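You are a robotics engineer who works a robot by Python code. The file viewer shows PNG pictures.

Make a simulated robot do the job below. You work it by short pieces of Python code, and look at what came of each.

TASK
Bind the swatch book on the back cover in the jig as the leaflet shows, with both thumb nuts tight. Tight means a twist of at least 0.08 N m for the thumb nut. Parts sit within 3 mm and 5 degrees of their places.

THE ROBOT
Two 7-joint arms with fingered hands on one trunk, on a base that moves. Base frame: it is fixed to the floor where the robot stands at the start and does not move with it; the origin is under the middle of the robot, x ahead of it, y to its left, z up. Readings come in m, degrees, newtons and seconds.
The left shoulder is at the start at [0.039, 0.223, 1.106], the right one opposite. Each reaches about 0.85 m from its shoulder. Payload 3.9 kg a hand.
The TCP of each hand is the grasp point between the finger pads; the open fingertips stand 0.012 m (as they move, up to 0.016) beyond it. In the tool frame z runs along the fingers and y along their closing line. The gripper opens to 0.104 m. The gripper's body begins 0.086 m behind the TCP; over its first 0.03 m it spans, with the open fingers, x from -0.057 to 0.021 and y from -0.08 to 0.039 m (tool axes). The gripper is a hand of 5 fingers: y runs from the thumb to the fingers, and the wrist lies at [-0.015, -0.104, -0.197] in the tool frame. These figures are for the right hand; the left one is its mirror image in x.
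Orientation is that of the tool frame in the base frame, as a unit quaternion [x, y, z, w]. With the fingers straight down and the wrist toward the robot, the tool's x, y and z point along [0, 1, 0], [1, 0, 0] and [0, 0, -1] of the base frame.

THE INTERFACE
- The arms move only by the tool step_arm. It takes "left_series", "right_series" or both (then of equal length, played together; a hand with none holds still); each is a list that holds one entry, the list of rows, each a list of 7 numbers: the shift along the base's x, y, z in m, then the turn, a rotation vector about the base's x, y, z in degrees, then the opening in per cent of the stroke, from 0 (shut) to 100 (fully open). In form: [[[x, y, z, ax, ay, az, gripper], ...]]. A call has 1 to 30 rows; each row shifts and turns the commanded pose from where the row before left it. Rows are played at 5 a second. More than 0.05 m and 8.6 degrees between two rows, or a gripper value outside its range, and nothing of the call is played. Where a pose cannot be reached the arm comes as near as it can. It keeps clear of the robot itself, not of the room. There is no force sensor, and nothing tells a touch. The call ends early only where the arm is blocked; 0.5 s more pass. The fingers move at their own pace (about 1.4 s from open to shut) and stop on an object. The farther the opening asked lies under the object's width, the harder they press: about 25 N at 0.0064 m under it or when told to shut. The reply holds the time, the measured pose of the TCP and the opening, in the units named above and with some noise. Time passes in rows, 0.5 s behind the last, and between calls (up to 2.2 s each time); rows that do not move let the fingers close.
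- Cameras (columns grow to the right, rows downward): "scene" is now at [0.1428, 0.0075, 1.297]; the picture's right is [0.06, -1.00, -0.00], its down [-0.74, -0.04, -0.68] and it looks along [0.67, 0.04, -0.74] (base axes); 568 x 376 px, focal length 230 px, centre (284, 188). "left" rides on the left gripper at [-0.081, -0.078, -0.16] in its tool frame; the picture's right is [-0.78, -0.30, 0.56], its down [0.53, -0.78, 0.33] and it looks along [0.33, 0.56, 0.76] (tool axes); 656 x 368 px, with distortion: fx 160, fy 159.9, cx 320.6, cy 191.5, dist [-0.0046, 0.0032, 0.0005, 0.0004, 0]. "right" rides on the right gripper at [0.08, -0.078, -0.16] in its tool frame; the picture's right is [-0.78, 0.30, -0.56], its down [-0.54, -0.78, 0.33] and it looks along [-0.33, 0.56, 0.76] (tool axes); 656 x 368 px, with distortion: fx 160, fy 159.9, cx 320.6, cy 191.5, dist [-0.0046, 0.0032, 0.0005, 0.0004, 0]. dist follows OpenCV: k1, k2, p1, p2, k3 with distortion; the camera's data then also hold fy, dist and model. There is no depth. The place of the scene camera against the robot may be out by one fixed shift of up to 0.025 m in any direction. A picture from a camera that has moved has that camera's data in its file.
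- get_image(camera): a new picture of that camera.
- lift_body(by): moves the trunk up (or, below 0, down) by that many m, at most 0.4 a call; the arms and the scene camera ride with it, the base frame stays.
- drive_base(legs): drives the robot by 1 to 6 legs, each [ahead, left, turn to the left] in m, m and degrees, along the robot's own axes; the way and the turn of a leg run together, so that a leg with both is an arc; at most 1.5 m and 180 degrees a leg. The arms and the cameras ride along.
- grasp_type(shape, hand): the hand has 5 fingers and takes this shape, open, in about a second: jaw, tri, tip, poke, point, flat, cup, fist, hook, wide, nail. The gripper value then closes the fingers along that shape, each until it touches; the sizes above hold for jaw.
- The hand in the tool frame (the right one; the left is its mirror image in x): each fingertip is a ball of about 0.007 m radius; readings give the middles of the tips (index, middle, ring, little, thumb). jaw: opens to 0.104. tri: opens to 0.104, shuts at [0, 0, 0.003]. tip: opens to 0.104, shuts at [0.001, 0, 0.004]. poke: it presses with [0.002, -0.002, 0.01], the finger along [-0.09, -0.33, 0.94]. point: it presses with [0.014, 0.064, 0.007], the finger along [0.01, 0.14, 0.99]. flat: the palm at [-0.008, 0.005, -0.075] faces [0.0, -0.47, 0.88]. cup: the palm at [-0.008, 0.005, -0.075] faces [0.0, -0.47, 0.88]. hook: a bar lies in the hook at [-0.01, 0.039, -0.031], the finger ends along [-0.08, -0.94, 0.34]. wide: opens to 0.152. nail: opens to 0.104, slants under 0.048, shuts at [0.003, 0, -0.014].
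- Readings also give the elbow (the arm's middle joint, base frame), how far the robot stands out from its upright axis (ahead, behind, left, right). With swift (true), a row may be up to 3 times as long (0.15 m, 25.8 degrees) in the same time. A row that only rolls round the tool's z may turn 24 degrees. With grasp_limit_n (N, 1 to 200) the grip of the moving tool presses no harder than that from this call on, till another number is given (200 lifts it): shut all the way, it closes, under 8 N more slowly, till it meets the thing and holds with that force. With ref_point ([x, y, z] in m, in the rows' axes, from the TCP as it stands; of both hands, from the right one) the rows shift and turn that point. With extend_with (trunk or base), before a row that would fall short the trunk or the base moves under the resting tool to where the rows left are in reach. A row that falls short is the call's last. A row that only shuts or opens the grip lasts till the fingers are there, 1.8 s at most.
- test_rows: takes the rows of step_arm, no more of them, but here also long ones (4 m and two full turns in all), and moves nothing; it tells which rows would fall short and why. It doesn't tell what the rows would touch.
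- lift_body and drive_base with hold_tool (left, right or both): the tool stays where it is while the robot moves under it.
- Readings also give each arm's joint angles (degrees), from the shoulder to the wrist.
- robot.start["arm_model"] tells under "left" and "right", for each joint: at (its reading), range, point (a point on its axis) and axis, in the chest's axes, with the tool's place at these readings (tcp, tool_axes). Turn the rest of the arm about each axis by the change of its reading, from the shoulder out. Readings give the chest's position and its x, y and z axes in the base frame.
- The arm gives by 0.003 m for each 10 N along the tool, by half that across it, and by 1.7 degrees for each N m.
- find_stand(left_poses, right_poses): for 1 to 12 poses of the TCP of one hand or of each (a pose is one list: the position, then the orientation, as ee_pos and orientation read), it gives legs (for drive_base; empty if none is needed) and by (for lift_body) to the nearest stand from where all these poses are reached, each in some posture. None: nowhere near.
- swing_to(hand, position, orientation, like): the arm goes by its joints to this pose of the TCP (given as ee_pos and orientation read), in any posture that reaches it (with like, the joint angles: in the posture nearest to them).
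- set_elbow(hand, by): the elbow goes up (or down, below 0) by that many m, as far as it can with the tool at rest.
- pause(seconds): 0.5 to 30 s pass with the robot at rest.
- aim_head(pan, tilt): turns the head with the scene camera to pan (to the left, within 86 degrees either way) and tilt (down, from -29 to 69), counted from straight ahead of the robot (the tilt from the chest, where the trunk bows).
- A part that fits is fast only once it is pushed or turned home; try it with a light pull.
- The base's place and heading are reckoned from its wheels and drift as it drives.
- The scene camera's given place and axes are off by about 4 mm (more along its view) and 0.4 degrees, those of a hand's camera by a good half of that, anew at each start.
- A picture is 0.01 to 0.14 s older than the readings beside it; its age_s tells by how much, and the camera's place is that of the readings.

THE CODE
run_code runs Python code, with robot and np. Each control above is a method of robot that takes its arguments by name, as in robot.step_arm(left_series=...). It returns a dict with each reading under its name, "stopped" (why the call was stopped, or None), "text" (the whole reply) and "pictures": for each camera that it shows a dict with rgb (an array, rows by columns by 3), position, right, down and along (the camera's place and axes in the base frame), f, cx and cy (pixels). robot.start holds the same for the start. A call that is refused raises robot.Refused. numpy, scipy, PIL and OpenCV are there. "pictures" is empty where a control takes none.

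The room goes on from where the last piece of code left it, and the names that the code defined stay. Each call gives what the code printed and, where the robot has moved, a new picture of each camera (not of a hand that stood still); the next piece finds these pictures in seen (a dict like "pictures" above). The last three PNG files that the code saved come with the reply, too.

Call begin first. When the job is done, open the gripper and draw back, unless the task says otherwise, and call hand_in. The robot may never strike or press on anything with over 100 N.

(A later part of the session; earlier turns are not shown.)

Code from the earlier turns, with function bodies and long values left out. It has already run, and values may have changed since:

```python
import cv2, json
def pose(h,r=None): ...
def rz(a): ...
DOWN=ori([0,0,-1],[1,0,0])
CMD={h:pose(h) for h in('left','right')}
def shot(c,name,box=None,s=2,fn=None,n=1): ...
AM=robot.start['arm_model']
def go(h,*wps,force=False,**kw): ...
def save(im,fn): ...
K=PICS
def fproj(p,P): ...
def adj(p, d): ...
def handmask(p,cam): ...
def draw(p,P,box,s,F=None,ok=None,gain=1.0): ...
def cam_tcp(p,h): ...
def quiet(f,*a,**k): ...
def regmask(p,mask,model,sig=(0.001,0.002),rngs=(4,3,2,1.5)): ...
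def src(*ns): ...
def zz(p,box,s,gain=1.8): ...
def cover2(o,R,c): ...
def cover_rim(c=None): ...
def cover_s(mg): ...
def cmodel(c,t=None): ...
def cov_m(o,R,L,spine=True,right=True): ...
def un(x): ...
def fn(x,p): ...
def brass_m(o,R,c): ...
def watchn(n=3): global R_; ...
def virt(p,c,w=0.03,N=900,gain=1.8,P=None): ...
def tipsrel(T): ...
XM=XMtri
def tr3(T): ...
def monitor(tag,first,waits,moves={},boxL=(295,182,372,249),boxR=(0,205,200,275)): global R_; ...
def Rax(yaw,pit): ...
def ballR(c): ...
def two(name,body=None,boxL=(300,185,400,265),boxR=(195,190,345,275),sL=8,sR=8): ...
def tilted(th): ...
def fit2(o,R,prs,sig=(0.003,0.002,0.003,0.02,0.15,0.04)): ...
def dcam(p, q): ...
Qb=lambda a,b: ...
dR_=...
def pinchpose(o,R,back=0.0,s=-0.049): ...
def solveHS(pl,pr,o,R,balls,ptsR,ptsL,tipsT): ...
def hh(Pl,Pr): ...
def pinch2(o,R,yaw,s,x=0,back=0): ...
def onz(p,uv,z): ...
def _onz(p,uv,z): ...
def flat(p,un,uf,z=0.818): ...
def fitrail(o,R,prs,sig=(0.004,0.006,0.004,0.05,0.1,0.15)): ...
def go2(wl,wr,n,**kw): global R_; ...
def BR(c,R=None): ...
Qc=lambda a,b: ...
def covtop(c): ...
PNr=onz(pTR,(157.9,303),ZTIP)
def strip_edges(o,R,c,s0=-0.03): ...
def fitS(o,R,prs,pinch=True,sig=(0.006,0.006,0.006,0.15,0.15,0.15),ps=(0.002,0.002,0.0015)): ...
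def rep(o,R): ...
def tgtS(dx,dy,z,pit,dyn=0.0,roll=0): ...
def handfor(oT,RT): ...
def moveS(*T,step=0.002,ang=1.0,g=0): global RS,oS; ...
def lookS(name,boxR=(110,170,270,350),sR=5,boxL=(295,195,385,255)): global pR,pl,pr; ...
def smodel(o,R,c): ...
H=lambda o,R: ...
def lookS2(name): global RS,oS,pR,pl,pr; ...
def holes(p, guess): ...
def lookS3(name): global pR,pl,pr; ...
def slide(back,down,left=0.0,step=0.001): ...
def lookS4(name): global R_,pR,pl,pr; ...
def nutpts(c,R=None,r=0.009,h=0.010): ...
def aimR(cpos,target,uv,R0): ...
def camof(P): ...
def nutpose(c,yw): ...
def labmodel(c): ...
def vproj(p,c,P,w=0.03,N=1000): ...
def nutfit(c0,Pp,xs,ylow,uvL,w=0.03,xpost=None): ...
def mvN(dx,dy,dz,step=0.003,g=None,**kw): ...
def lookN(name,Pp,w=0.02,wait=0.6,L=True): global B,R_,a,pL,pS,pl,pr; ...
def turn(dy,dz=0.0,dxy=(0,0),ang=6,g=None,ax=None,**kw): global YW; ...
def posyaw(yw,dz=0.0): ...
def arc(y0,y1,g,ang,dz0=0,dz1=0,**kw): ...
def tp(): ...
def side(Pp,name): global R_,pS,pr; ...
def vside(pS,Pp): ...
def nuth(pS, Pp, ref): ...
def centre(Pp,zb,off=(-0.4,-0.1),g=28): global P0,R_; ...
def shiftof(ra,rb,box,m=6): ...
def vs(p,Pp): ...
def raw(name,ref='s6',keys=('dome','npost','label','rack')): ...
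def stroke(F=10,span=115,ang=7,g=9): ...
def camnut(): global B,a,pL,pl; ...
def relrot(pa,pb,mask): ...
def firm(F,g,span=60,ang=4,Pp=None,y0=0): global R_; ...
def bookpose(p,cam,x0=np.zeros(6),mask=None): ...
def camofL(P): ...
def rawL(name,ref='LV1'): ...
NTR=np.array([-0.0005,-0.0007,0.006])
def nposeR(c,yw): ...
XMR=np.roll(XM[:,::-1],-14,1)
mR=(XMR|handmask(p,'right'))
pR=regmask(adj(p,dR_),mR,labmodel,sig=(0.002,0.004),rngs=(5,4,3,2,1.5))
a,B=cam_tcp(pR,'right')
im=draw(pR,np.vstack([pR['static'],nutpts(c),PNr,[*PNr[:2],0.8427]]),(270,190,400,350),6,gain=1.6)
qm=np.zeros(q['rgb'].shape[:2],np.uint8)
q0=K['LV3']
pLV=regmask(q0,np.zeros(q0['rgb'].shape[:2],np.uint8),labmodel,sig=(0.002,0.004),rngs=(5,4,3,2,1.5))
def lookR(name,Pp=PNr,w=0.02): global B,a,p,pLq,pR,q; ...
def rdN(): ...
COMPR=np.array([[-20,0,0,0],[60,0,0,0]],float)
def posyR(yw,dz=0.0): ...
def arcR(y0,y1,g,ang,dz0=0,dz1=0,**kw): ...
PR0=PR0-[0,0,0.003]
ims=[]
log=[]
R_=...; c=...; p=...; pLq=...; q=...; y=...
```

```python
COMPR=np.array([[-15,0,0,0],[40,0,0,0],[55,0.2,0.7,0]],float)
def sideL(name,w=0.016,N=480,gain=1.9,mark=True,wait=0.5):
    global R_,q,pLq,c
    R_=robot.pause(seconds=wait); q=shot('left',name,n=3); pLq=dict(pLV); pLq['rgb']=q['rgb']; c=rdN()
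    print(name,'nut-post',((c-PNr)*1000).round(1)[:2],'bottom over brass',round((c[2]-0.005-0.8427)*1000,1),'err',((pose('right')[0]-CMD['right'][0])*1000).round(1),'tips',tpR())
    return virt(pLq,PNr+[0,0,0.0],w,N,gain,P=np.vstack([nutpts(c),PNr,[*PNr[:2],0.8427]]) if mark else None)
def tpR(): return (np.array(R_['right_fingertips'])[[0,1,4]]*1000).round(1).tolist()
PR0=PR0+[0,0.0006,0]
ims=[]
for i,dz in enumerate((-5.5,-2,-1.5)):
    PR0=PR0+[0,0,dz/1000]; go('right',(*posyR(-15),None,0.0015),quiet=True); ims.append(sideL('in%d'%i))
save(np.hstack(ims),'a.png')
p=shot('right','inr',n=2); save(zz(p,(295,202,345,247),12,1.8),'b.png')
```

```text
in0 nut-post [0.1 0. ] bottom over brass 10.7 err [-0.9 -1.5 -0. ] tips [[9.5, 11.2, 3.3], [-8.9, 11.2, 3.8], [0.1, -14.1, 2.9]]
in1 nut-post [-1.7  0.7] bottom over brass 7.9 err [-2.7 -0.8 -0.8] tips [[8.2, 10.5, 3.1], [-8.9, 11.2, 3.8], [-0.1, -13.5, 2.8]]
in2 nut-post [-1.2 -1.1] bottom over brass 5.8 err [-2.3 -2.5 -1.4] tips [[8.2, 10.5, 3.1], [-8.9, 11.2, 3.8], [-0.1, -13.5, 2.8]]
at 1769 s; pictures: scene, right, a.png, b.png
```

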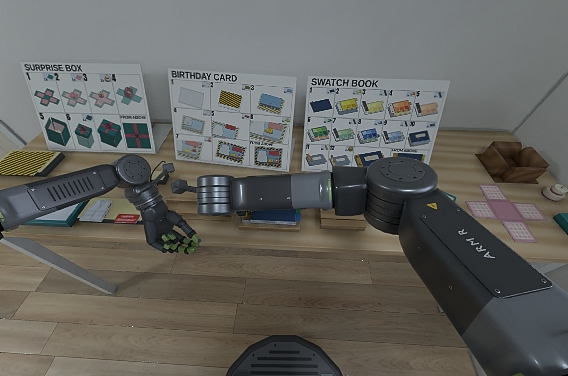

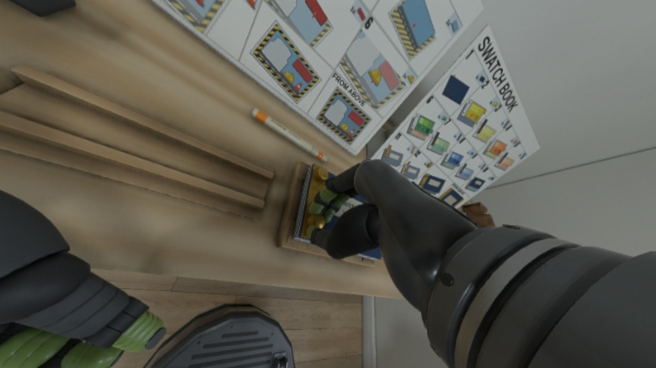

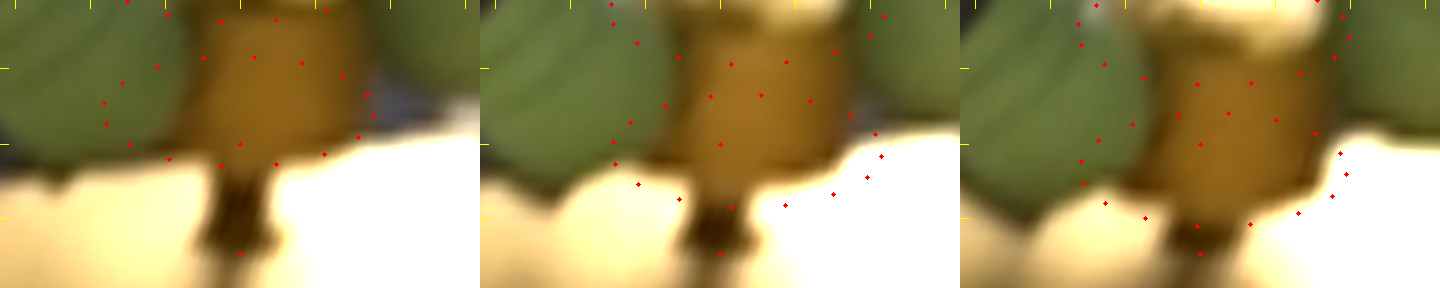

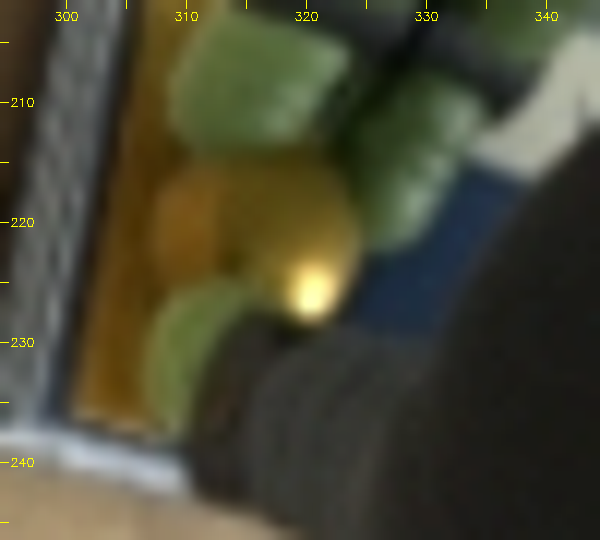

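```python
ims=[ims[-1]]
for i,dz in enumerate((-1.0,-1.0)):
    PR0=PR0+[0.0002,0,dz/1000]; go('right',(*posyR(-15),None,0.0015),quiet=True); ims.append(sideL('in%d'%(i+3)))
save(np.hstack(ims),'a.png')
p=shot('right','inr2',n=2); save(zz(p,(295,202,345,247),12,1.8),'b.png')
print(PR0)
```

```text
in3 nut-post [-0.8  0.3] bottom over brass 5.3 err [-2.1 -1.2 -0.9] tips [[8.2, 10.5, 3.1], [-8.9, 11.2, 3.8], [-0.1, -13.5, 2.8]]
in4 nut-post [-0.4  0.4] bottom over brass 4.9 err [-1.8 -1.  -0.3] tips [[8.2, 10.5, 3.1], [-8.9, 11.2, 3.8], [-0.1, -13.5, 2.8]]
[0.4768 0.0946 0.8529]
at 1771 s; pictures: scene, a.png, b.png
```

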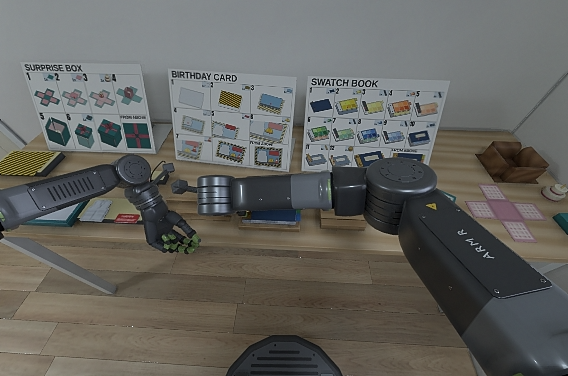

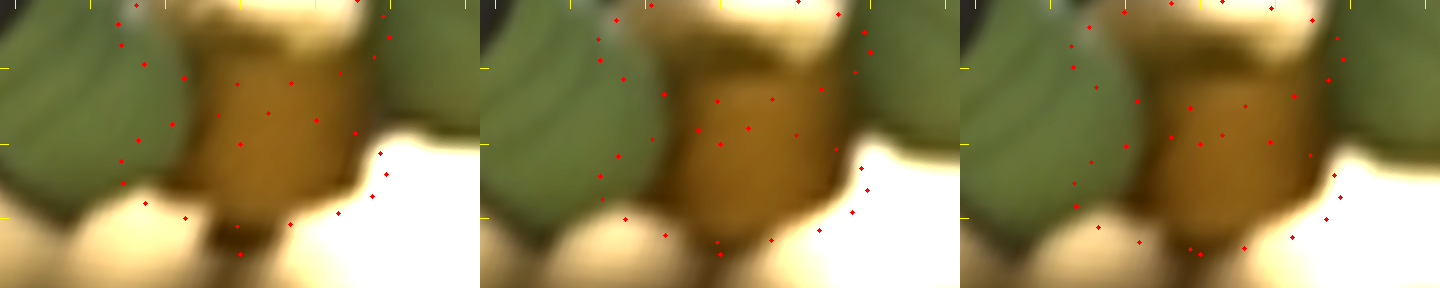

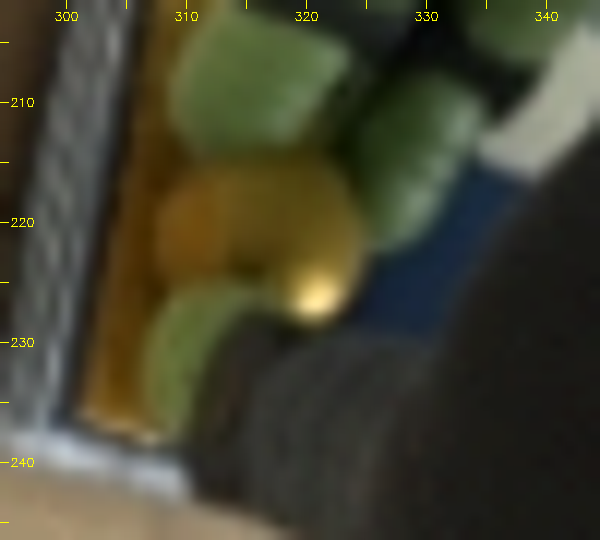

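```python
ims=[ims[-1]]
PR0=PR0+[0.0,0,-0.0004]
arcR(-15,20,None,5); R_=robot.pause(seconds=0.5); print(tpR(),((rdN()-PNr)*1000).round(1))
arcR(20,55,None,5); ims.append(sideL('t0'))
p=shot('right','t0r',n=2); b=[zz(p,(295,202,345,247),10,1.8)]
arcR(55,20,None,5); R_=robot.pause(seconds=0.5); print(tpR(),((rdN()-PNr)*1000).round(1))
arcR(20,-15,None,5); ims.append(sideL('t1'))
p=shot('right','t1r',n=2); b.append(zz(p,(295,202,345,247),10,1.8))
save(np.hstack(ims),'a.png'); save(np.hstack(b),'b.png')
```

```text
[[9.0, 11.3, 4.2], [-9.0, 10.2, 3.5], [-1.4, -13.6, 1.4]] [-0.2 -1.6  0.4]
t0 nut-post [-0.2 -0.5] bottom over brass 4.0 err [-1.9 -2.8 -0.8] tips [[7.9, 11.5, 3.4], [-8.8, 9.3, 4.2], [-0.3, -13.4, 2.6]]
[[7.9, 11.5, 3.4], [-8.6, 11.1, 4.4], [-1.4, -14.1, 2.6]] [-2.1  1.3  0.6]
t1 nut-post [ 0.4 -1.3] bottom over brass 4.0 err [-1.  -2.8 -0.8] tips [[9.0, 11.1, 3.6], [-8.6, 11.1, 4.4], [0.0, -14.4, 2.0]]
at 1781 s; pictures: scene, a.png, b.png
```

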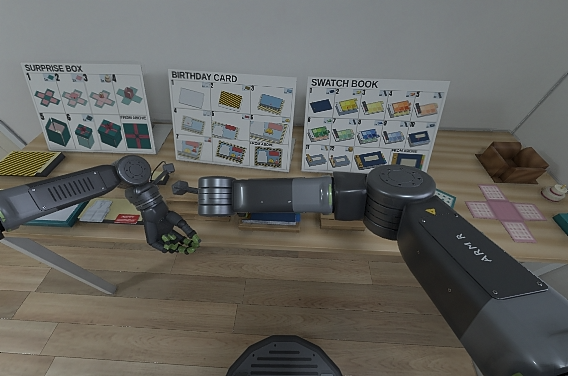

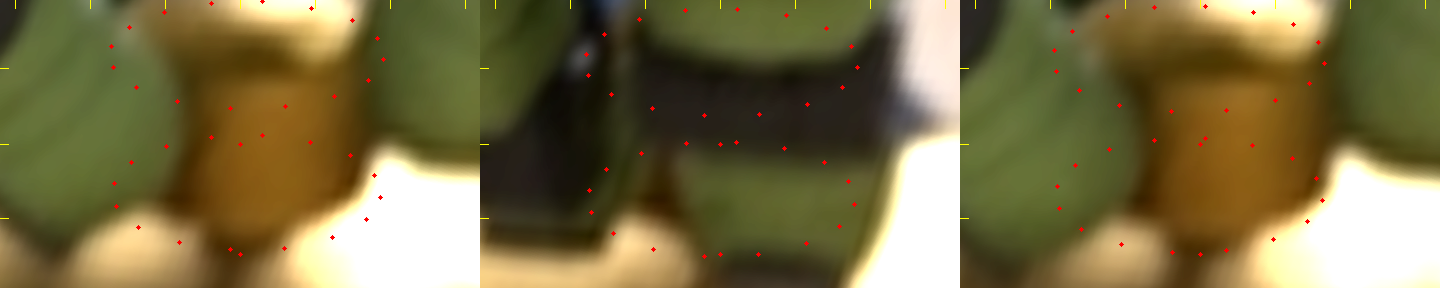

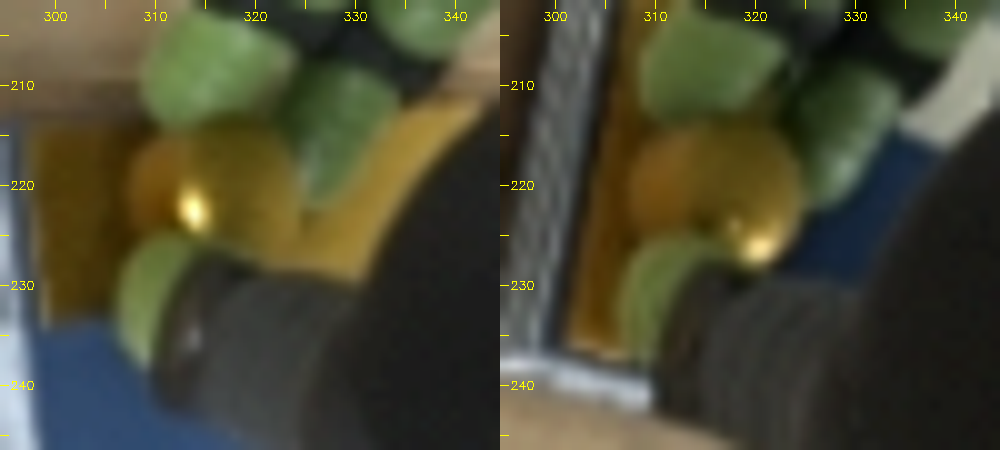

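```python
go('right',(None,None,28),quiet=True)
im=sideL('u0',w=0.03,N=1000,gain=1.6)
save(im,'a.png'); save(zz(K['u0'],(445,220,525,290),10,1.6),'b.png')
print(rawL('u0','LV3'))
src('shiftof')
```

```text
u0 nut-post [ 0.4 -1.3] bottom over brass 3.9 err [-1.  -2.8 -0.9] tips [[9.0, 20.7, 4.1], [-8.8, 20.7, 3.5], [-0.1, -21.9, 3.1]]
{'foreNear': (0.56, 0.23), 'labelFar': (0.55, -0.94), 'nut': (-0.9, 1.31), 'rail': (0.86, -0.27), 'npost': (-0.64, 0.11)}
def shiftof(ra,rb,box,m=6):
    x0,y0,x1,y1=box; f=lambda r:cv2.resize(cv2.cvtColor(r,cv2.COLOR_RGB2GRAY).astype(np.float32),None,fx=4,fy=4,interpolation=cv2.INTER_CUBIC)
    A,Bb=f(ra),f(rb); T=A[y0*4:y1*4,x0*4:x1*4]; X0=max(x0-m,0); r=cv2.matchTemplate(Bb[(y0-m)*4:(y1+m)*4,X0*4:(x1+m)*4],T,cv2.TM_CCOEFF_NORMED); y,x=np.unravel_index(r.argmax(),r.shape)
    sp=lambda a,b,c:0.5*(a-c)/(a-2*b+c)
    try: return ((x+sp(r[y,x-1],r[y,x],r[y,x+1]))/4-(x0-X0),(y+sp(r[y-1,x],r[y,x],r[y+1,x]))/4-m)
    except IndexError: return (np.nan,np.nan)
at 1783 s; pictures: scene, right, a.png, b.png
```

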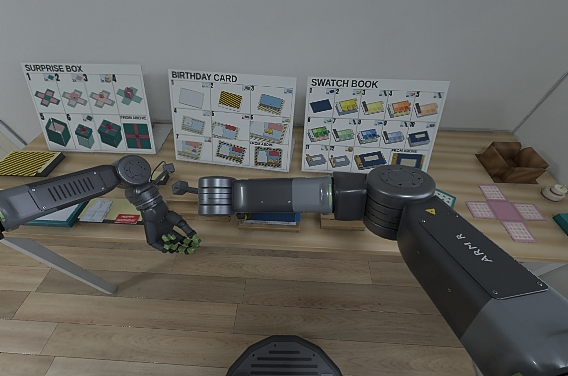

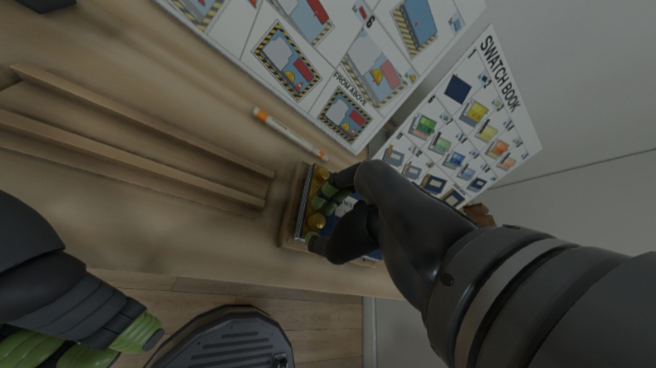

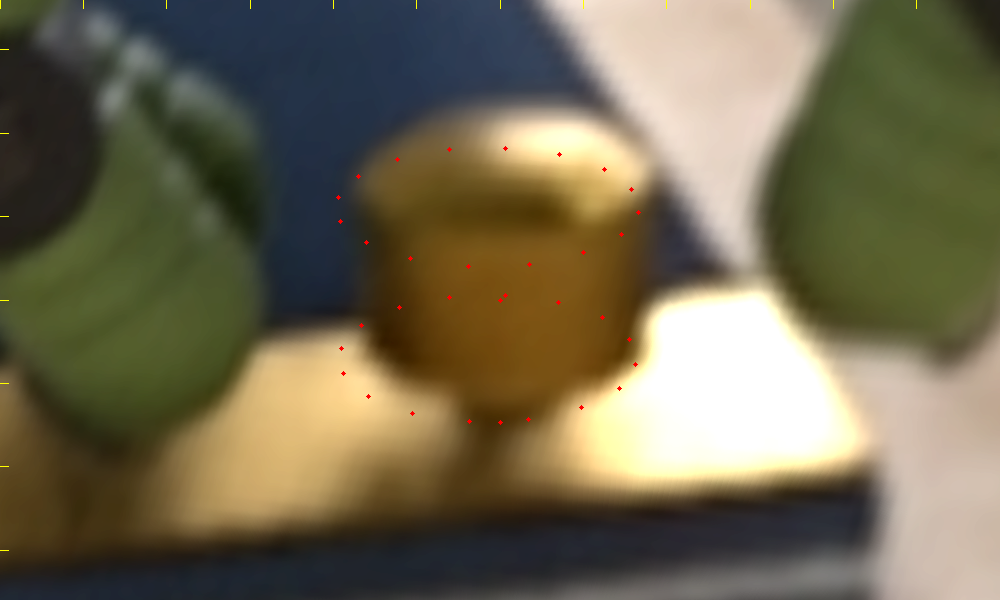

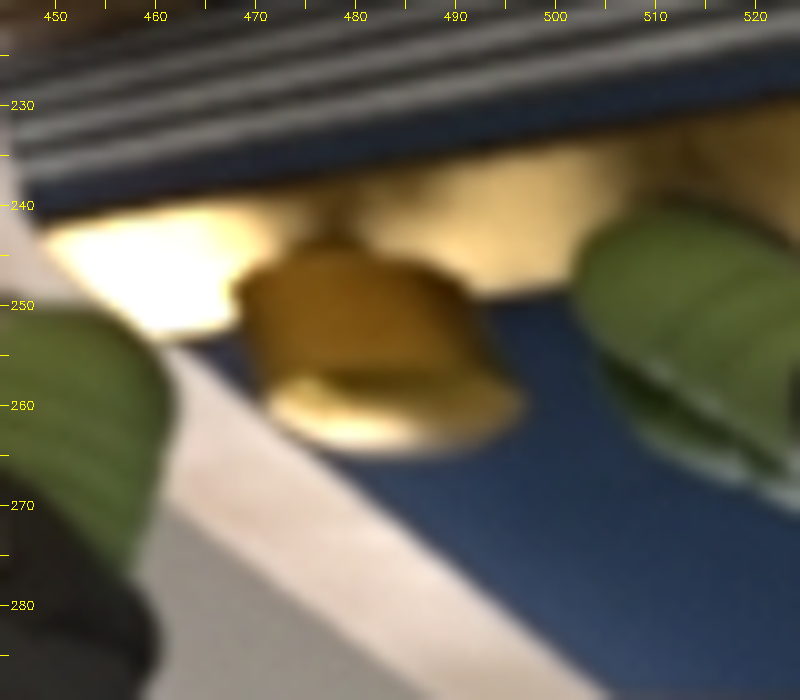

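```python
COMPR=np.array([[-20,0,0,0],[40,0,0,0],[60,0.2,0.7,0]],float)
PR0=PR0+[-0.0002,0.0002,0]
bN={'dome':(477,259,498,268),'edge':(460,224,500,237),'corner':(440,226,456,246),'rail':(440,165,470,195),'low':(484,240,496,252)}
def rawN(name,ref='u0'):
    d={k:np.array(shiftof(K[ref]['rgb'],K[name]['rgb'],b)) for k,b in bN.items()}
    print('   ',name,{k:v.round(2).tolist() for k,v in d.items()},'dome-corner',(d['dome']-d['corner']).round(2))
YR=-15; NS=0
def strokeR(F=10,g=9,y0=60,y1=-20,ang=6.7):
    global YR,NS,R_
    arcR(YR,y0,28,8.4); go('right',(None,None,g),grasp_limit_n=F,quiet=True); t0=tpR()
    arcR(y0,y1,g,ang); t1=tpR(); dr=(pose('right')[1]*CMD['right'][1].inv()).as_rotvec(degrees=True).round(1)
    go('right',(None,None,28),quiet=True); YR=y1; NS+=1
    print(t0,'\n',t1,dr)
    im=sideL('u%d'%NS,mark=False,gain=1.6); rawN('u%d'%NS); return im
for yw in (-20,60): print(hh(pose('left'),posyR(yw))[0])
ims=[strokeR() for i in range(3)]
save(np.hstack(ims),'a.png')
```

```text
(7, 8, 0.0382)
(4, 1, 0.1074)
[[7.6, 11.5, 3.1], [-9.1, 11.6, 3.2], [1.3, -13.3, 2.1]] 
 [[7.6, 11.5, 3.1], [-8.7, 11.9, 4.2], [0.3, -12.8, 1.7]] [-0.8  0.3  0.3]
u1 nut-post [-0.7 -0.1] bottom over brass 4.0 err [-1.9 -1.8 -0.8] tips [[8.3, 21.3, 3.4], [-7.7, 20.6, 3.6], [0.2, -22.6, 3.0]]
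    u1 {'dome': [0.71, 0.03], 'edge': [1.72, 0.0], 'corner': [0.76, 0.11], 'rail': [0.06, -0.01], 'low': [1.25, 0.16]} dome-corner [-0.05 -0.08]
[[8.1, 11.3, 3.5], [-8.7, 13.5, 2.7], [1.1, -12.9, 1.8]] 
 [[8.2, 11.2, 4.1], [-8.0, 13.3, 3.0], [0.1, -13.1, 2.6]] [-0.6  0.1  0.1]
u2 nut-post [-0.7  0.6] bottom over brass 4.1 err [-1.9 -1.1 -0.7] tips [[8.8, 21.2, 4.1], [-7.4, 21.4, 3.5], [-0.5, -21.7, 2.6]]
    u2 {'dome': [1.01, -0.21], 'edge': [1.87, 0.03], 'corner': [0.91, 0.03], 'rail': [0.03, 0.03], 'low': [1.88, 0.21]} dome-corner [ 0.11 -0.24]
[[8.0, 9.9, 3.5], [-9.3, 11.5, 2.5], [1.0, -13.0, 2.6]] 
 [[8.6, 10.3, 2.0], [-9.3, 11.5, 2.5], [1.1, -13.0, 1.7]] [-0.5  0.4  0.2]
u3 nut-post [-1.7  0.2] bottom over brass 3.9 err [-2.9 -1.5 -0.9] tips [[8.7, 20.6, 4.3], [-9.5, 20.8, 3.6], [-0.2, -22.9, 3.8]]
    u3 {'dome': [0.82, -0.3], 'edge': [1.74, 0.01], 'corner': [0.77, 0.05], 'rail': [0.02, 0.04], 'low': [1.7, 0.08]} dome-corner [ 0.05 -0.35]
at 1809 s; pictures: scene, right, a.png
```

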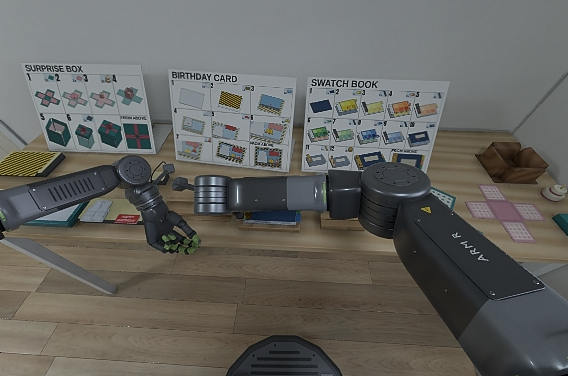

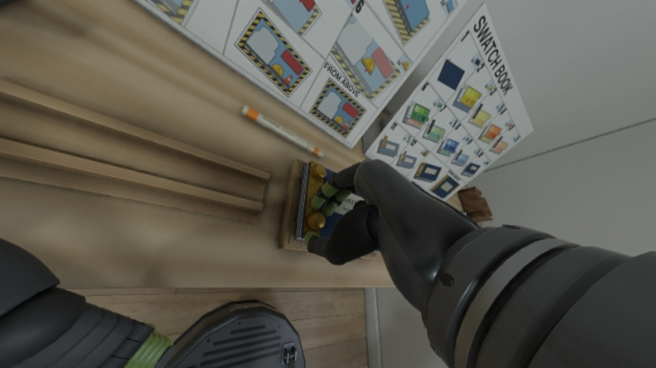

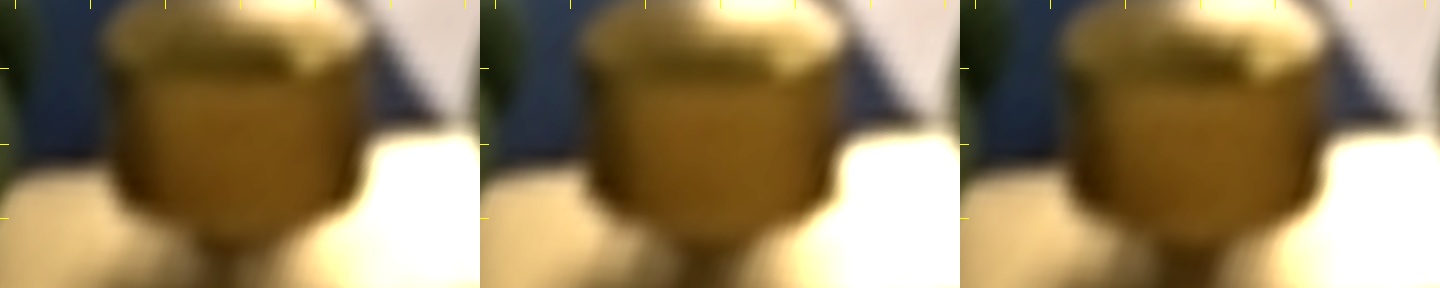

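```python
ims=[]
for i in range(6):
    PR0=PR0+[0,0,-0.00015]; ims.append(strokeR())
print(np.round(R_['right_joint angles']), R_['right_elbow'])
save(np.vstack([np.hstack(ims[:3]),np.hstack(ims[3:])]),'a.png')
save(virt(pLq,PNr,0.03,1000,1.6),'b.png')
```

```text
[[8.1, 11.8, 2.9], [-8.3, 11.5, 2.6], [0.0, -13.8, 2.7]] 
 [[8.1, 11.8, 2.9], [-8.7, 12.1, 4.3], [0.0, -13.8, 2.7]] [-0.6 -0.   0.1]
u4 nut-post [ 0.5 -0.6] bottom over brass 3.8 err [-0.7 -2.3 -0.9] tips [[9.3, 20.9, 4.3], [-8.6, 22.1, 4.5], [-0.4, -22.8, 3.0]]
    u4 {'dome': [-0.05, -0.41], 'edge': [1.56, 0.01], 'corner': [0.24, 0.15], 'rail': [-0.02, 0.04], 'low': [1.32, 0.21]} dome-corner [-0.29 -0.56]
[[8.9, 11.4, 3.1], [-9.7, 12.8, 2.4], [-0.4, -13.5, 2.2]] 
 [[8.9, 11.4, 3.1], [-9.4, 12.1, 3.6], [1.1, -12.4, 2.6]] [-0.7  0.1  0. ]
u5 nut-post [-0.2  0.1] bottom over brass 2.4 err [-1.4 -1.6 -2.1] tips [[8.0, 21.1, 3.6], [-8.8, 21.1, 3.3], [0.0, -21.2, 3.2]]
    u5 {'dome': [0.98, -0.59], 'edge': [1.87, 0.03], 'corner': [0.94, 0.04], 'rail': [0.01, 0.03], 'low': [2.65, 0.29]} dome-corner [ 0.04 -0.64]
[[8.8, 11.4, 2.7], [-7.5, 12.7, 4.2], [0.2, -14.4, 2.5]] 
 [[8.8, 11.4, 2.7], [-8.5, 11.9, 2.5], [0.2, -14.4, 2.5]] [-0.8  0.   0. ]
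u6 nut-post [0.5 0.4] bottom over brass 3.6 err [-0.7 -1.3 -0.8] tips [[9.4, 21.9, 3.8], [-8.9, 21.0, 3.2], [0.5, -22.3, 2.5]]
    u6 {'dome': [0.33, -0.99], 'edge': [1.22, -0.0], 'corner': [0.65, -0.1], 'rail': [0.01, 0.04], 'low': [2.35, 0.06]} dome-corner [-0.32 -0.89]
[[7.8, 10.8, 3.6], [-8.6, 13.0, 2.9], [0.4, -13.5, 1.7]] 
 [[8.6, 12.4, 2.3], [-8.9, 11.4, 3.0], [-0.8, -13.9, 2.6]] [-0.8  0.3 -0.1]
u7 nut-post [-0.5 -1.1] bottom over brass 4.3 err [-1.7 -2.8  0.1] tips [[8.0, 22.2, 4.1], [-9.6, 21.4, 3.8], [0.7, -21.9, 2.7]]
    u7 {'dome': [0.62, -1.02], 'edge': [1.84, 0.02], 'corner': [0.96, 0.02], 'rail': [0.05, 0.03], 'low': [2.66, 0.11]} dome-corner [-0.35 -1.04]
[[8.1, 11.2, 3.3], [-9.3, 13.0, 2.9], [1.3, -13.0, 1.8]] 
 [[8.1, 11.2, 3.3], [-9.3, 13.0, 2.9], [0.0, -13.4, 2.0]] [-0.9  0.1  0.2]
u8 nut-post [-0.9  0.3] bottom over brass 3.4 err [-2.1 -1.4 -0.7] tips [[9.2, 21.4, 3.6], [-9.2, 21.9, 4.0], [-0.2, -22.4, 3.2]]
    u8 {'dome': [0.69, -1.22], 'edge': [1.96, -0.01], 'corner': [1.0, 0.05], 'rail': [0.0, 0.04], 'low': [3.06, 0.32]} dome-corner [-0.3  -1.28]
[[8.6, 10.6, 3.3], [-8.4, 12.1, 5.0], [0.2, -15.0, 3.0]] 
 [[8.6, 10.6, 3.3], [-8.4, 12.1, 5.0], [0.2, -15.0, 3.0]] [-0.6  0.1 -0.2]
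u9 nut-post [-1.2  1. ] bottom over brass 3.5 err [-2.4 -0.7 -0.4] tips [[9.3, 21.4, 4.3], [-8.2, 21.8, 3.5], [0.5, -23.1, 2.2]]
    u9 {'dome': [-0.56, -1.26], 'edge': [1.71, -0.01], 'corner': [0.23, 0.13], 'rail': [0.04, -0.01], 'low': [2.25, 0.29]} dome-corner [-0.79 -1.39]
[  76.   -6.  -95.   79. -140.   95.  -73.] [0.4931, -0.1723, 1.095]
at 1862 s; pictures: scene, a.png, b.png
```

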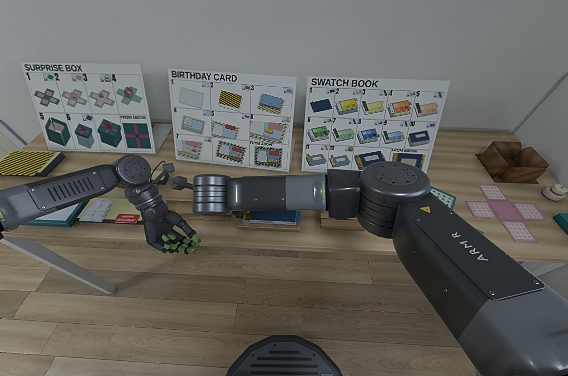

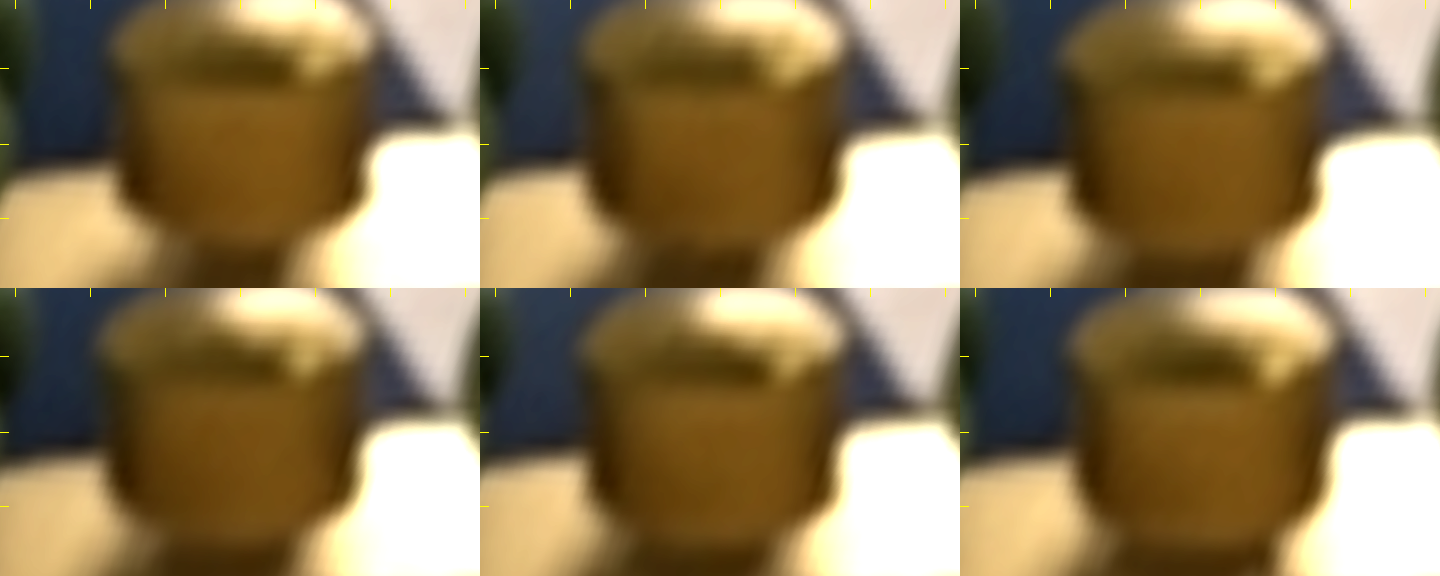

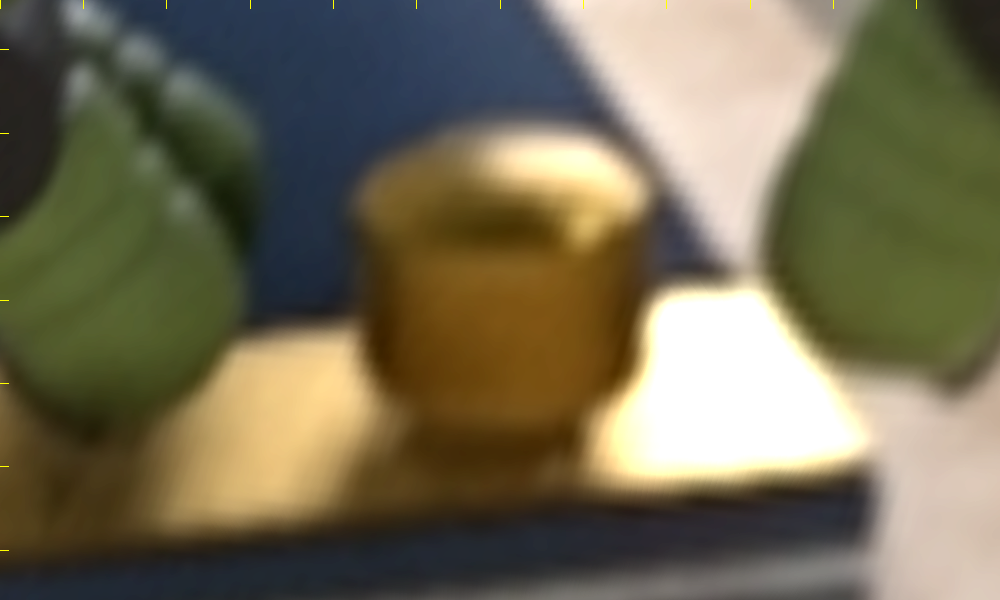

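```python
ims=[]
for i in range(6):
    PR0=PR0+[0,0,-0.00015]; ims.append(strokeR())
print(np.round(R_['right_joint angles']), R_['right_elbow'])
save(np.vstack([np.hstack(ims[:3]),np.hstack(ims[3:])]),'a.png')
save(virt(pLq,PNr,0.03,1000,1.6),'b.png')
```

```text
[[8.6, 10.4, 3.1], [-9.0, 11.0, 2.6], [0.0, -14.4, 2.0]] 
 [[8.6, 8.8, 2.8], [-9.0, 11.0, 2.6], [0.5, -13.9, 2.0]] [-0.6  0.3  0.2]
u10 nut-post [-1.   0.5] bottom over brass 3.5 err [-2.2 -1.2 -0.3] tips [[7.9, 22.2, 3.8], [-8.3, 21.8, 3.9], [-1.0, -22.5, 1.9]]
    u10 {'dome': [-0.36, -1.83], 'edge': [0.69, -0.02], 'corner': [0.19, -0.11], 'rail': [-0.01, 0.03], 'low': [2.5, 0.33]} dome-corner [-0.55 -1.72]
[[7.8, 9.9, 3.7], [-8.8, 13.6, 3.0], [0.1, -14.0, 3.5]] 
 [[9.2, 9.8, 2.9], [-8.8, 13.6, 3.0], [0.1, -14.2, 2.0]] [-0.6  0.2 -0.4]
u11 nut-post [-0.5 -0.3] bottom over brass 3.3 err [-1.7 -2.  -0.3] tips [[9.4, 21.0, 3.5], [-8.4, 21.8, 2.7], [-0.3, -23.1, 2.9]]
    u11 {'dome': [0.06, -1.81], 'edge': [1.98, -0.0], 'corner': [0.97, 0.02], 'rail': [0.06, 0.03], 'low': [3.62, 0.31]} dome-corner [-0.91 -1.83]
[[7.7, 11.1, 3.5], [-7.8, 12.5, 3.0], [0.5, -13.9, 1.3]] 
 [[7.8, 12.7, 3.8], [-7.8, 12.5, 3.0], [0.5, -13.9, 1.3]] [-0.8  0.1 -0.5]
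u12 nut-post [-0.5  0. ] bottom over brass 3.1 err [-1.7 -1.7 -0.4] tips [[8.8, 21.5, 3.9], [-8.0, 21.9, 3.6], [-0.1, -22.3, 2.1]]
    u12 {'dome': [-0.13, -2.2], 'edge': [0.94, -0.01], 'corner': [0.81, -0.13], 'rail': [0.02, 0.03], 'low': [3.45, 0.46]} dome-corner [-0.94 -2.07]
[[8.2, 11.2, 3.7], [-9.6, 13.2, 2.1], [1.3, -14.0, 2.4]] 
 [[8.2, 11.0, 3.1], [-9.8, 12.2, 1.6], [0.1, -13.6, 3.1]] [-0.5 -0.1 -0.2]
u13 nut-post [0.3 1.2] bottom over brass 3.0 err [-0.9 -0.5 -0.3] tips [[7.8, 21.3, 4.3], [-8.6, 20.9, 3.7], [0.5, -23.1, 3.0]]
    u13 {'dome': [-0.34, -2.25], 'edge': [0.8, 0.0], 'corner': [0.76, -0.17], 'rail': [0.05, 0.05], 'low': [3.58, 0.15]} dome-corner [-1.11 -2.08]
[[8.1, 11.0, 3.1], [-8.6, 12.1, 3.3], [0.5, -14.5, 1.8]] 
 [[7.8, 10.2, 2.9], [-8.6, 12.1, 3.3], [0.5, -14.5, 1.8]] [-0.6  0.3 -0.4]
u14 nut-post [0.3 0.9] bottom over brass 3.5 err [-0.9 -0.8  0.3] tips [[8.4, 21.0, 3.8], [-8.5, 21.9, 3.6], [-0.4, -22.0, 3.7]]
    u14 {'dome': [-0.23, -2.28], 'edge': [1.77, 0.01], 'corner': [0.89, -0.03], 'rail': [0.04, 0.04], 'low': [4.11, 0.43]} dome-corner [-1.12 -2.24]
[[8.2, 11.6, 3.3], [-9.0, 12.7, 2.9], [1.5, -13.8, 2.7]] 
 [[8.0, 11.3, 3.9], [-9.0, 12.7, 2.9], [-0.6, -14.8, 2.3]] [-0.5  0.3 -0.1]
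u15 nut-post [0.2 0.4] bottom over brass 3.2 err [-1.  -1.3  0.2] tips [[8.0, 21.0, 3.6], [-9.1, 21.2, 3.0], [0.4, -23.8, 2.6]]
    u15 {'dome': [-0.23, -2.66], 'edge': [1.15, -0.02], 'corner': [0.77, -0.1], 'rail': [-0.02, 0.07], 'low': [3.82, 0.52]} dome-corner [-1.   -2.56]
[  76.   -6.  -96.   79. -140.   95.  -73.] [0.4895, -0.1731, 1.0972]
at 1914 s; pictures: scene, a.png, b.png
```

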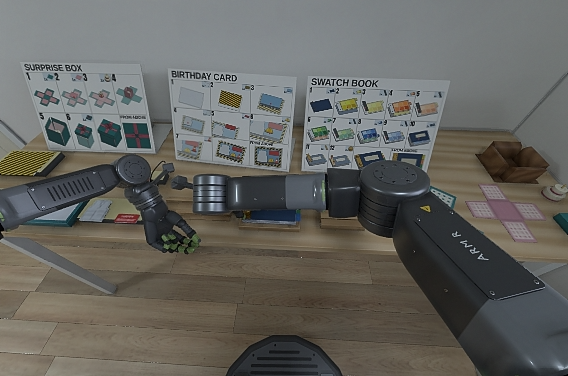

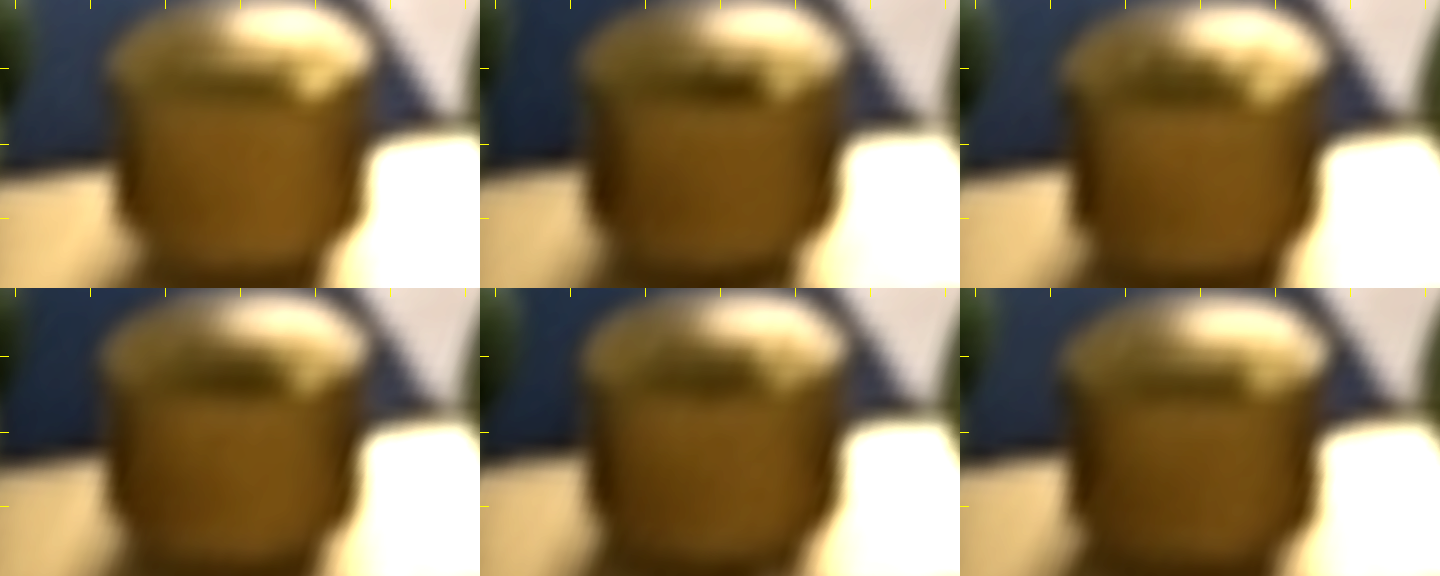

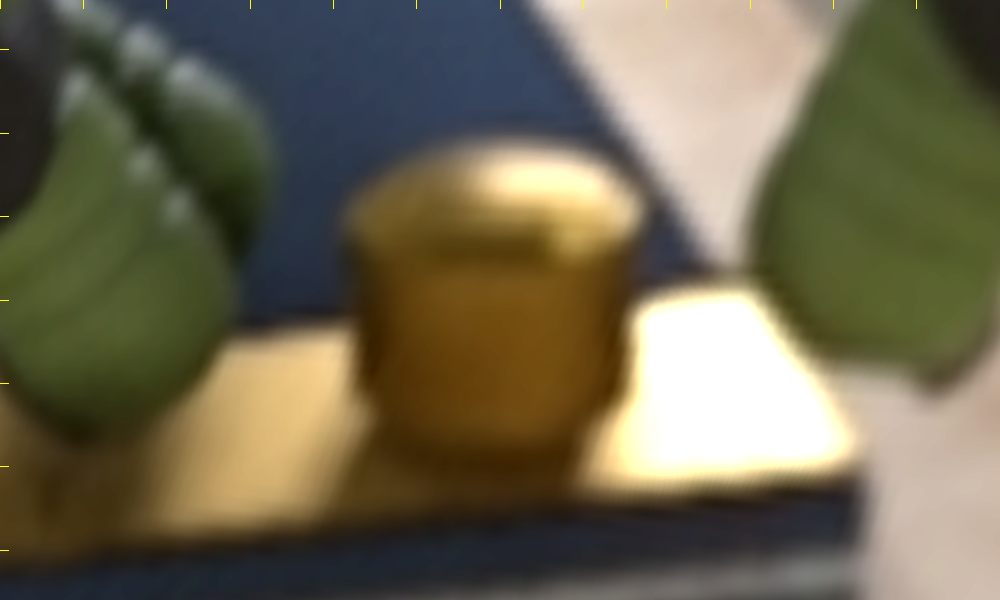

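```python
ims=[]; PR0=PR0+[0,0,-0.0003]
for i in range(4):
    PR0=PR0+[0,0,-0.00012]; ims.append(strokeR())
print(np.round(R_['right_joint angles']), R_['right_elbow'])
save(np.vstack([np.hstack(ims[:2]),np.hstack(ims[2:])]),'a.png')
save(virt(pLq,PNr,0.03,1000,1.6),'b.png')
```

```text
[[8.6, 10.9, 2.7], [-8.0, 11.4, 2.7], [1.0, -14.7, 2.4]] 
 [[8.6, 10.9, 2.7], [-9.3, 11.5, 3.2], [-1.3, -13.5, 1.6]] [-0.6  0.1 -0.3]
u16 nut-post [1.2 0.5] bottom over brass 3.4 err [-0.  -1.2  0.8] tips [[8.1, 21.1, 4.3], [-9.6, 21.4, 4.1], [-0.1, -22.2, 2.9]]
    u16 {'dome': [0.11, -2.8], 'edge': [0.95, -0.01], 'corner': [0.92, -0.09], 'rail': [0.07, 0.02], 'low': [3.79, 0.22]} dome-corner [-0.81 -2.72]
[[7.4, 11.9, 3.0], [-9.7, 12.2, 2.0], [0.3, -14.6, 1.8]] 
 [[7.8, 10.0, 2.9], [-9.7, 11.8, 2.9], [1.5, -11.8, 2.4]] [-0.9  0.5 -0.2]
u17 nut-post [ 2.  -1.4] bottom over brass 3.4 err [ 0.8 -3.1  0.9] tips [[7.7, 20.9, 4.1], [-9.7, 21.6, 4.3], [0.4, -22.2, 2.1]]
    u17 {'dome': [0.08, -3.15], 'edge': [4.02, -0.98], 'corner': [0.32, -0.79], 'rail': [0.01, 0.04], 'low': [3.56, -0.07]} dome-corner [-0.24 -2.36]
[[7.6, 10.8, 3.0], [-8.9, 13.4, 3.7], [0.9, -13.4, 2.3]] 
 [[8.0, 8.5, 3.3], [-8.5, 11.2, 2.7], [-1.5, -9.8, 1.8]] [-0.7  0.5 -0.2]
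u18 nut-post [ 0.5 -0.6] bottom over brass 1.8 err [-0.7 -2.3 -0.5] tips [[8.9, 20.7, 3.8], [-8.5, 20.7, 4.4], [-0.6, -24.0, 2.8]]
    u18 {'dome': [0.23, -3.21], 'edge': [4.68, -1.0], 'corner': [0.32, -0.66], 'rail': [0.04, 0.01], 'low': [3.62, -0.05]} dome-corner [-0.09 -2.55]
[[8.1, 11.2, 2.5], [-9.4, 11.3, 4.1], [0.1, -14.2, 2.2]] 
 [[8.8, 9.9, 3.1], [-9.4, 11.3, 4.1], [-1.3, -14.3, 1.7]] [-0.5  0.  -0.3]
u19 nut-post [ 2.4 -0.5] bottom over brass 2.5 err [ 1.2 -2.2  0.3] tips [[8.5, 21.1, 4.4], [-8.6, 21.1, 4.0], [0.3, -23.2, 3.1]]
    u19 {'dome': [-0.29, -3.53], 'edge': [3.79, -0.99], 'corner': [0.19, -0.81], 'rail': [0.05, 0.06], 'low': [3.5, -0.26]} dome-corner [-0.48 -2.72]
[  75.   -6.  -95.   78. -141.   95.  -74.] [0.4868, -0.1709, 1.0952]
at 1950 s; pictures: scene, a.png, b.png
```

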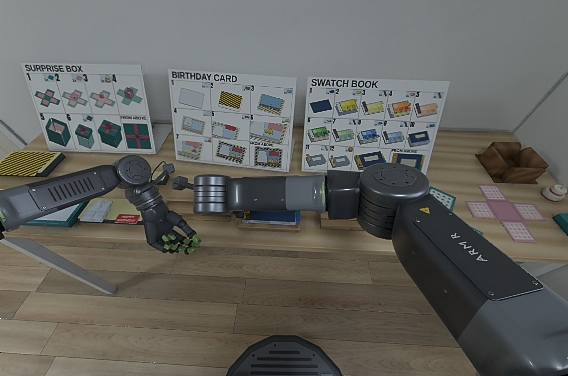

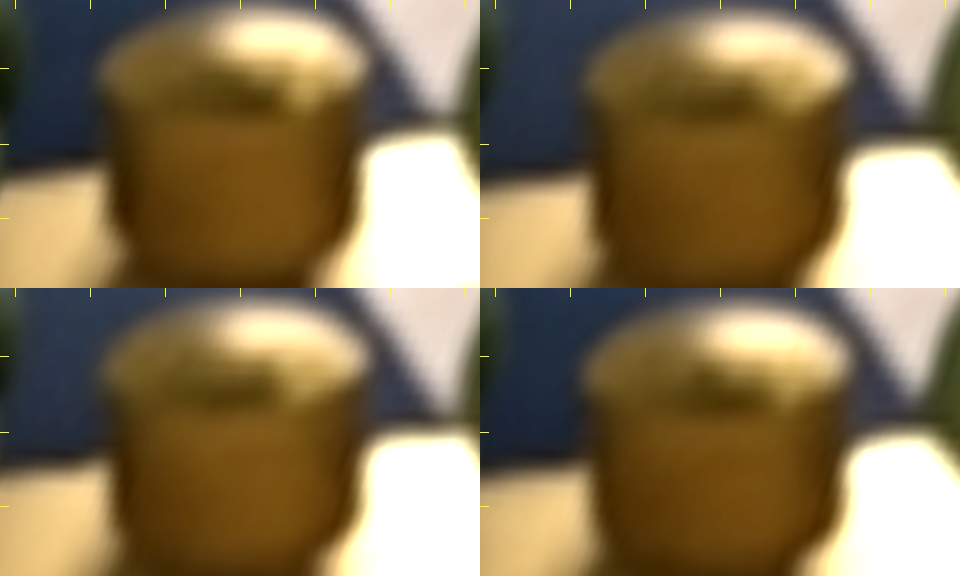

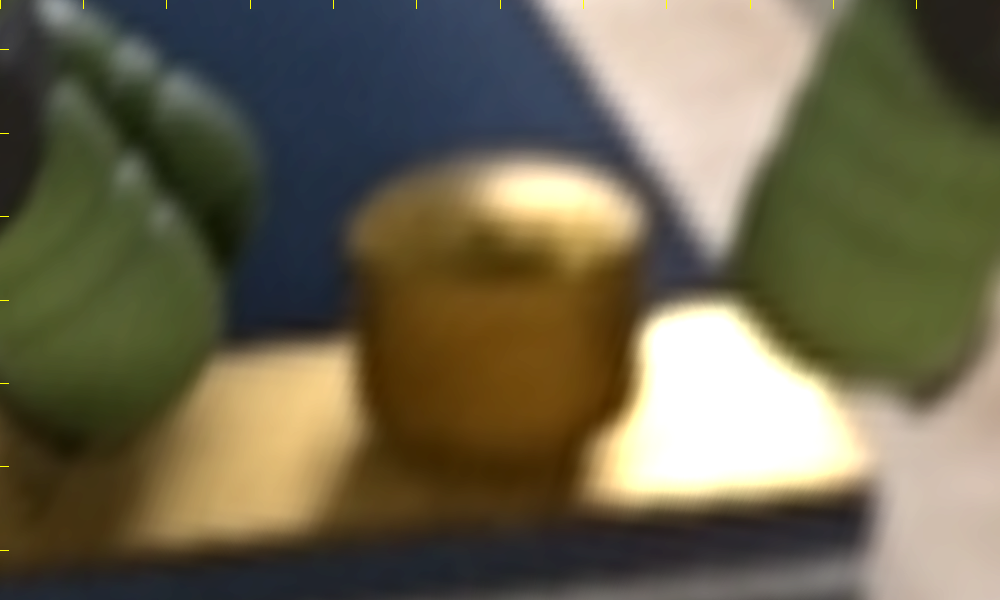

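```python
bx_=(420,180,656,300)
save(np.vstack([zz(K[n],bx_,5,1.7) for n in('u16','u19')]),'a.png')
bb={'corner':(440,226,456,246),'stackN':(455,214,475,232),'stackMid':(520,200,560,226),'stackFar':(610,190,648,212),'farnutTop':(604,238,640,253),'farnutBase':(590,214,625,232),'jigN':(422,205,445,222),'rail':(440,165,470,195)}
for n in('u0','u15','u16','u17','u18','u19'): print(n,{k:np.round(shiftof(K['u16']['rgb'],K[n]['rgb'],b),2).tolist() for k,b in bb.items()})
```

```text
u0 {'corner': [-0.92, 0.08], 'stackN': [-0.75, -0.02], 'stackMid': [-1.42, 0.01], 'stackFar': [-2.23, -0.0], 'farnutTop': [-1.98, -0.03], 'farnutBase': [-2.05, -0.02], 'jigN': [-0.05, -0.06], 'rail': [-0.06, -0.03]}
u15 {'corner': [-0.16, -0.04], 'stackN': [0.16, -0.01], 'stackMid': [0.22, -0.0], 'stackFar': [0.31, 0.01], 'farnutTop': [0.01, 0.03], 'farnutBase': [0.4, -0.01], 'jigN': [-0.02, -0.18], 'rail': [-0.06, 0.03]}
u16 {'corner': [0.0, -0.0], 'stackN': [0.0, -0.0], 'stackMid': [0.0, -0.0], 'stackFar': [0.0, 0.0], 'farnutTop': [-0.0, 0.0], 'farnutBase': [-0.0, 0.0], 'jigN': [-0.0, -0.0], 'rail': [-0.0, 0.0]}
u17 {'corner': [-0.62, -0.74], 'stackN': [-0.3, -0.25], 'stackMid': [-1.5, -0.0], 'stackFar': [-1.58, -0.02], 'farnutTop': [-0.27, -0.2], 'farnutBase': [0.13, -0.21], 'jigN': [-0.01, -0.17], 'rail': [-0.03, 0.01]}
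u18 {'corner': [-0.71, -0.58], 'stackN': [-0.65, 0.01], 'stackMid': [-1.1, -0.02], 'stackFar': [-1.71, 0.0], 'farnutTop': [-0.15, -0.16], 'farnutBase': [0.28, -0.14], 'jigN': [-0.01, -0.19], 'rail': [-0.01, -0.02]}
u19 {'corner': [-0.73, -0.71], 'stackN': [-0.52, -0.24], 'stackMid': [-1.93, 0.01], 'stackFar': [3.05, -0.99], 'farnutTop': [-0.45, -0.32], 'farnutBase': [-0.34, -0.19], 'jigN': [-0.01, -0.01], 'rail': [-0.02, 0.03]}
at 1950 s; pictures: a.png
```

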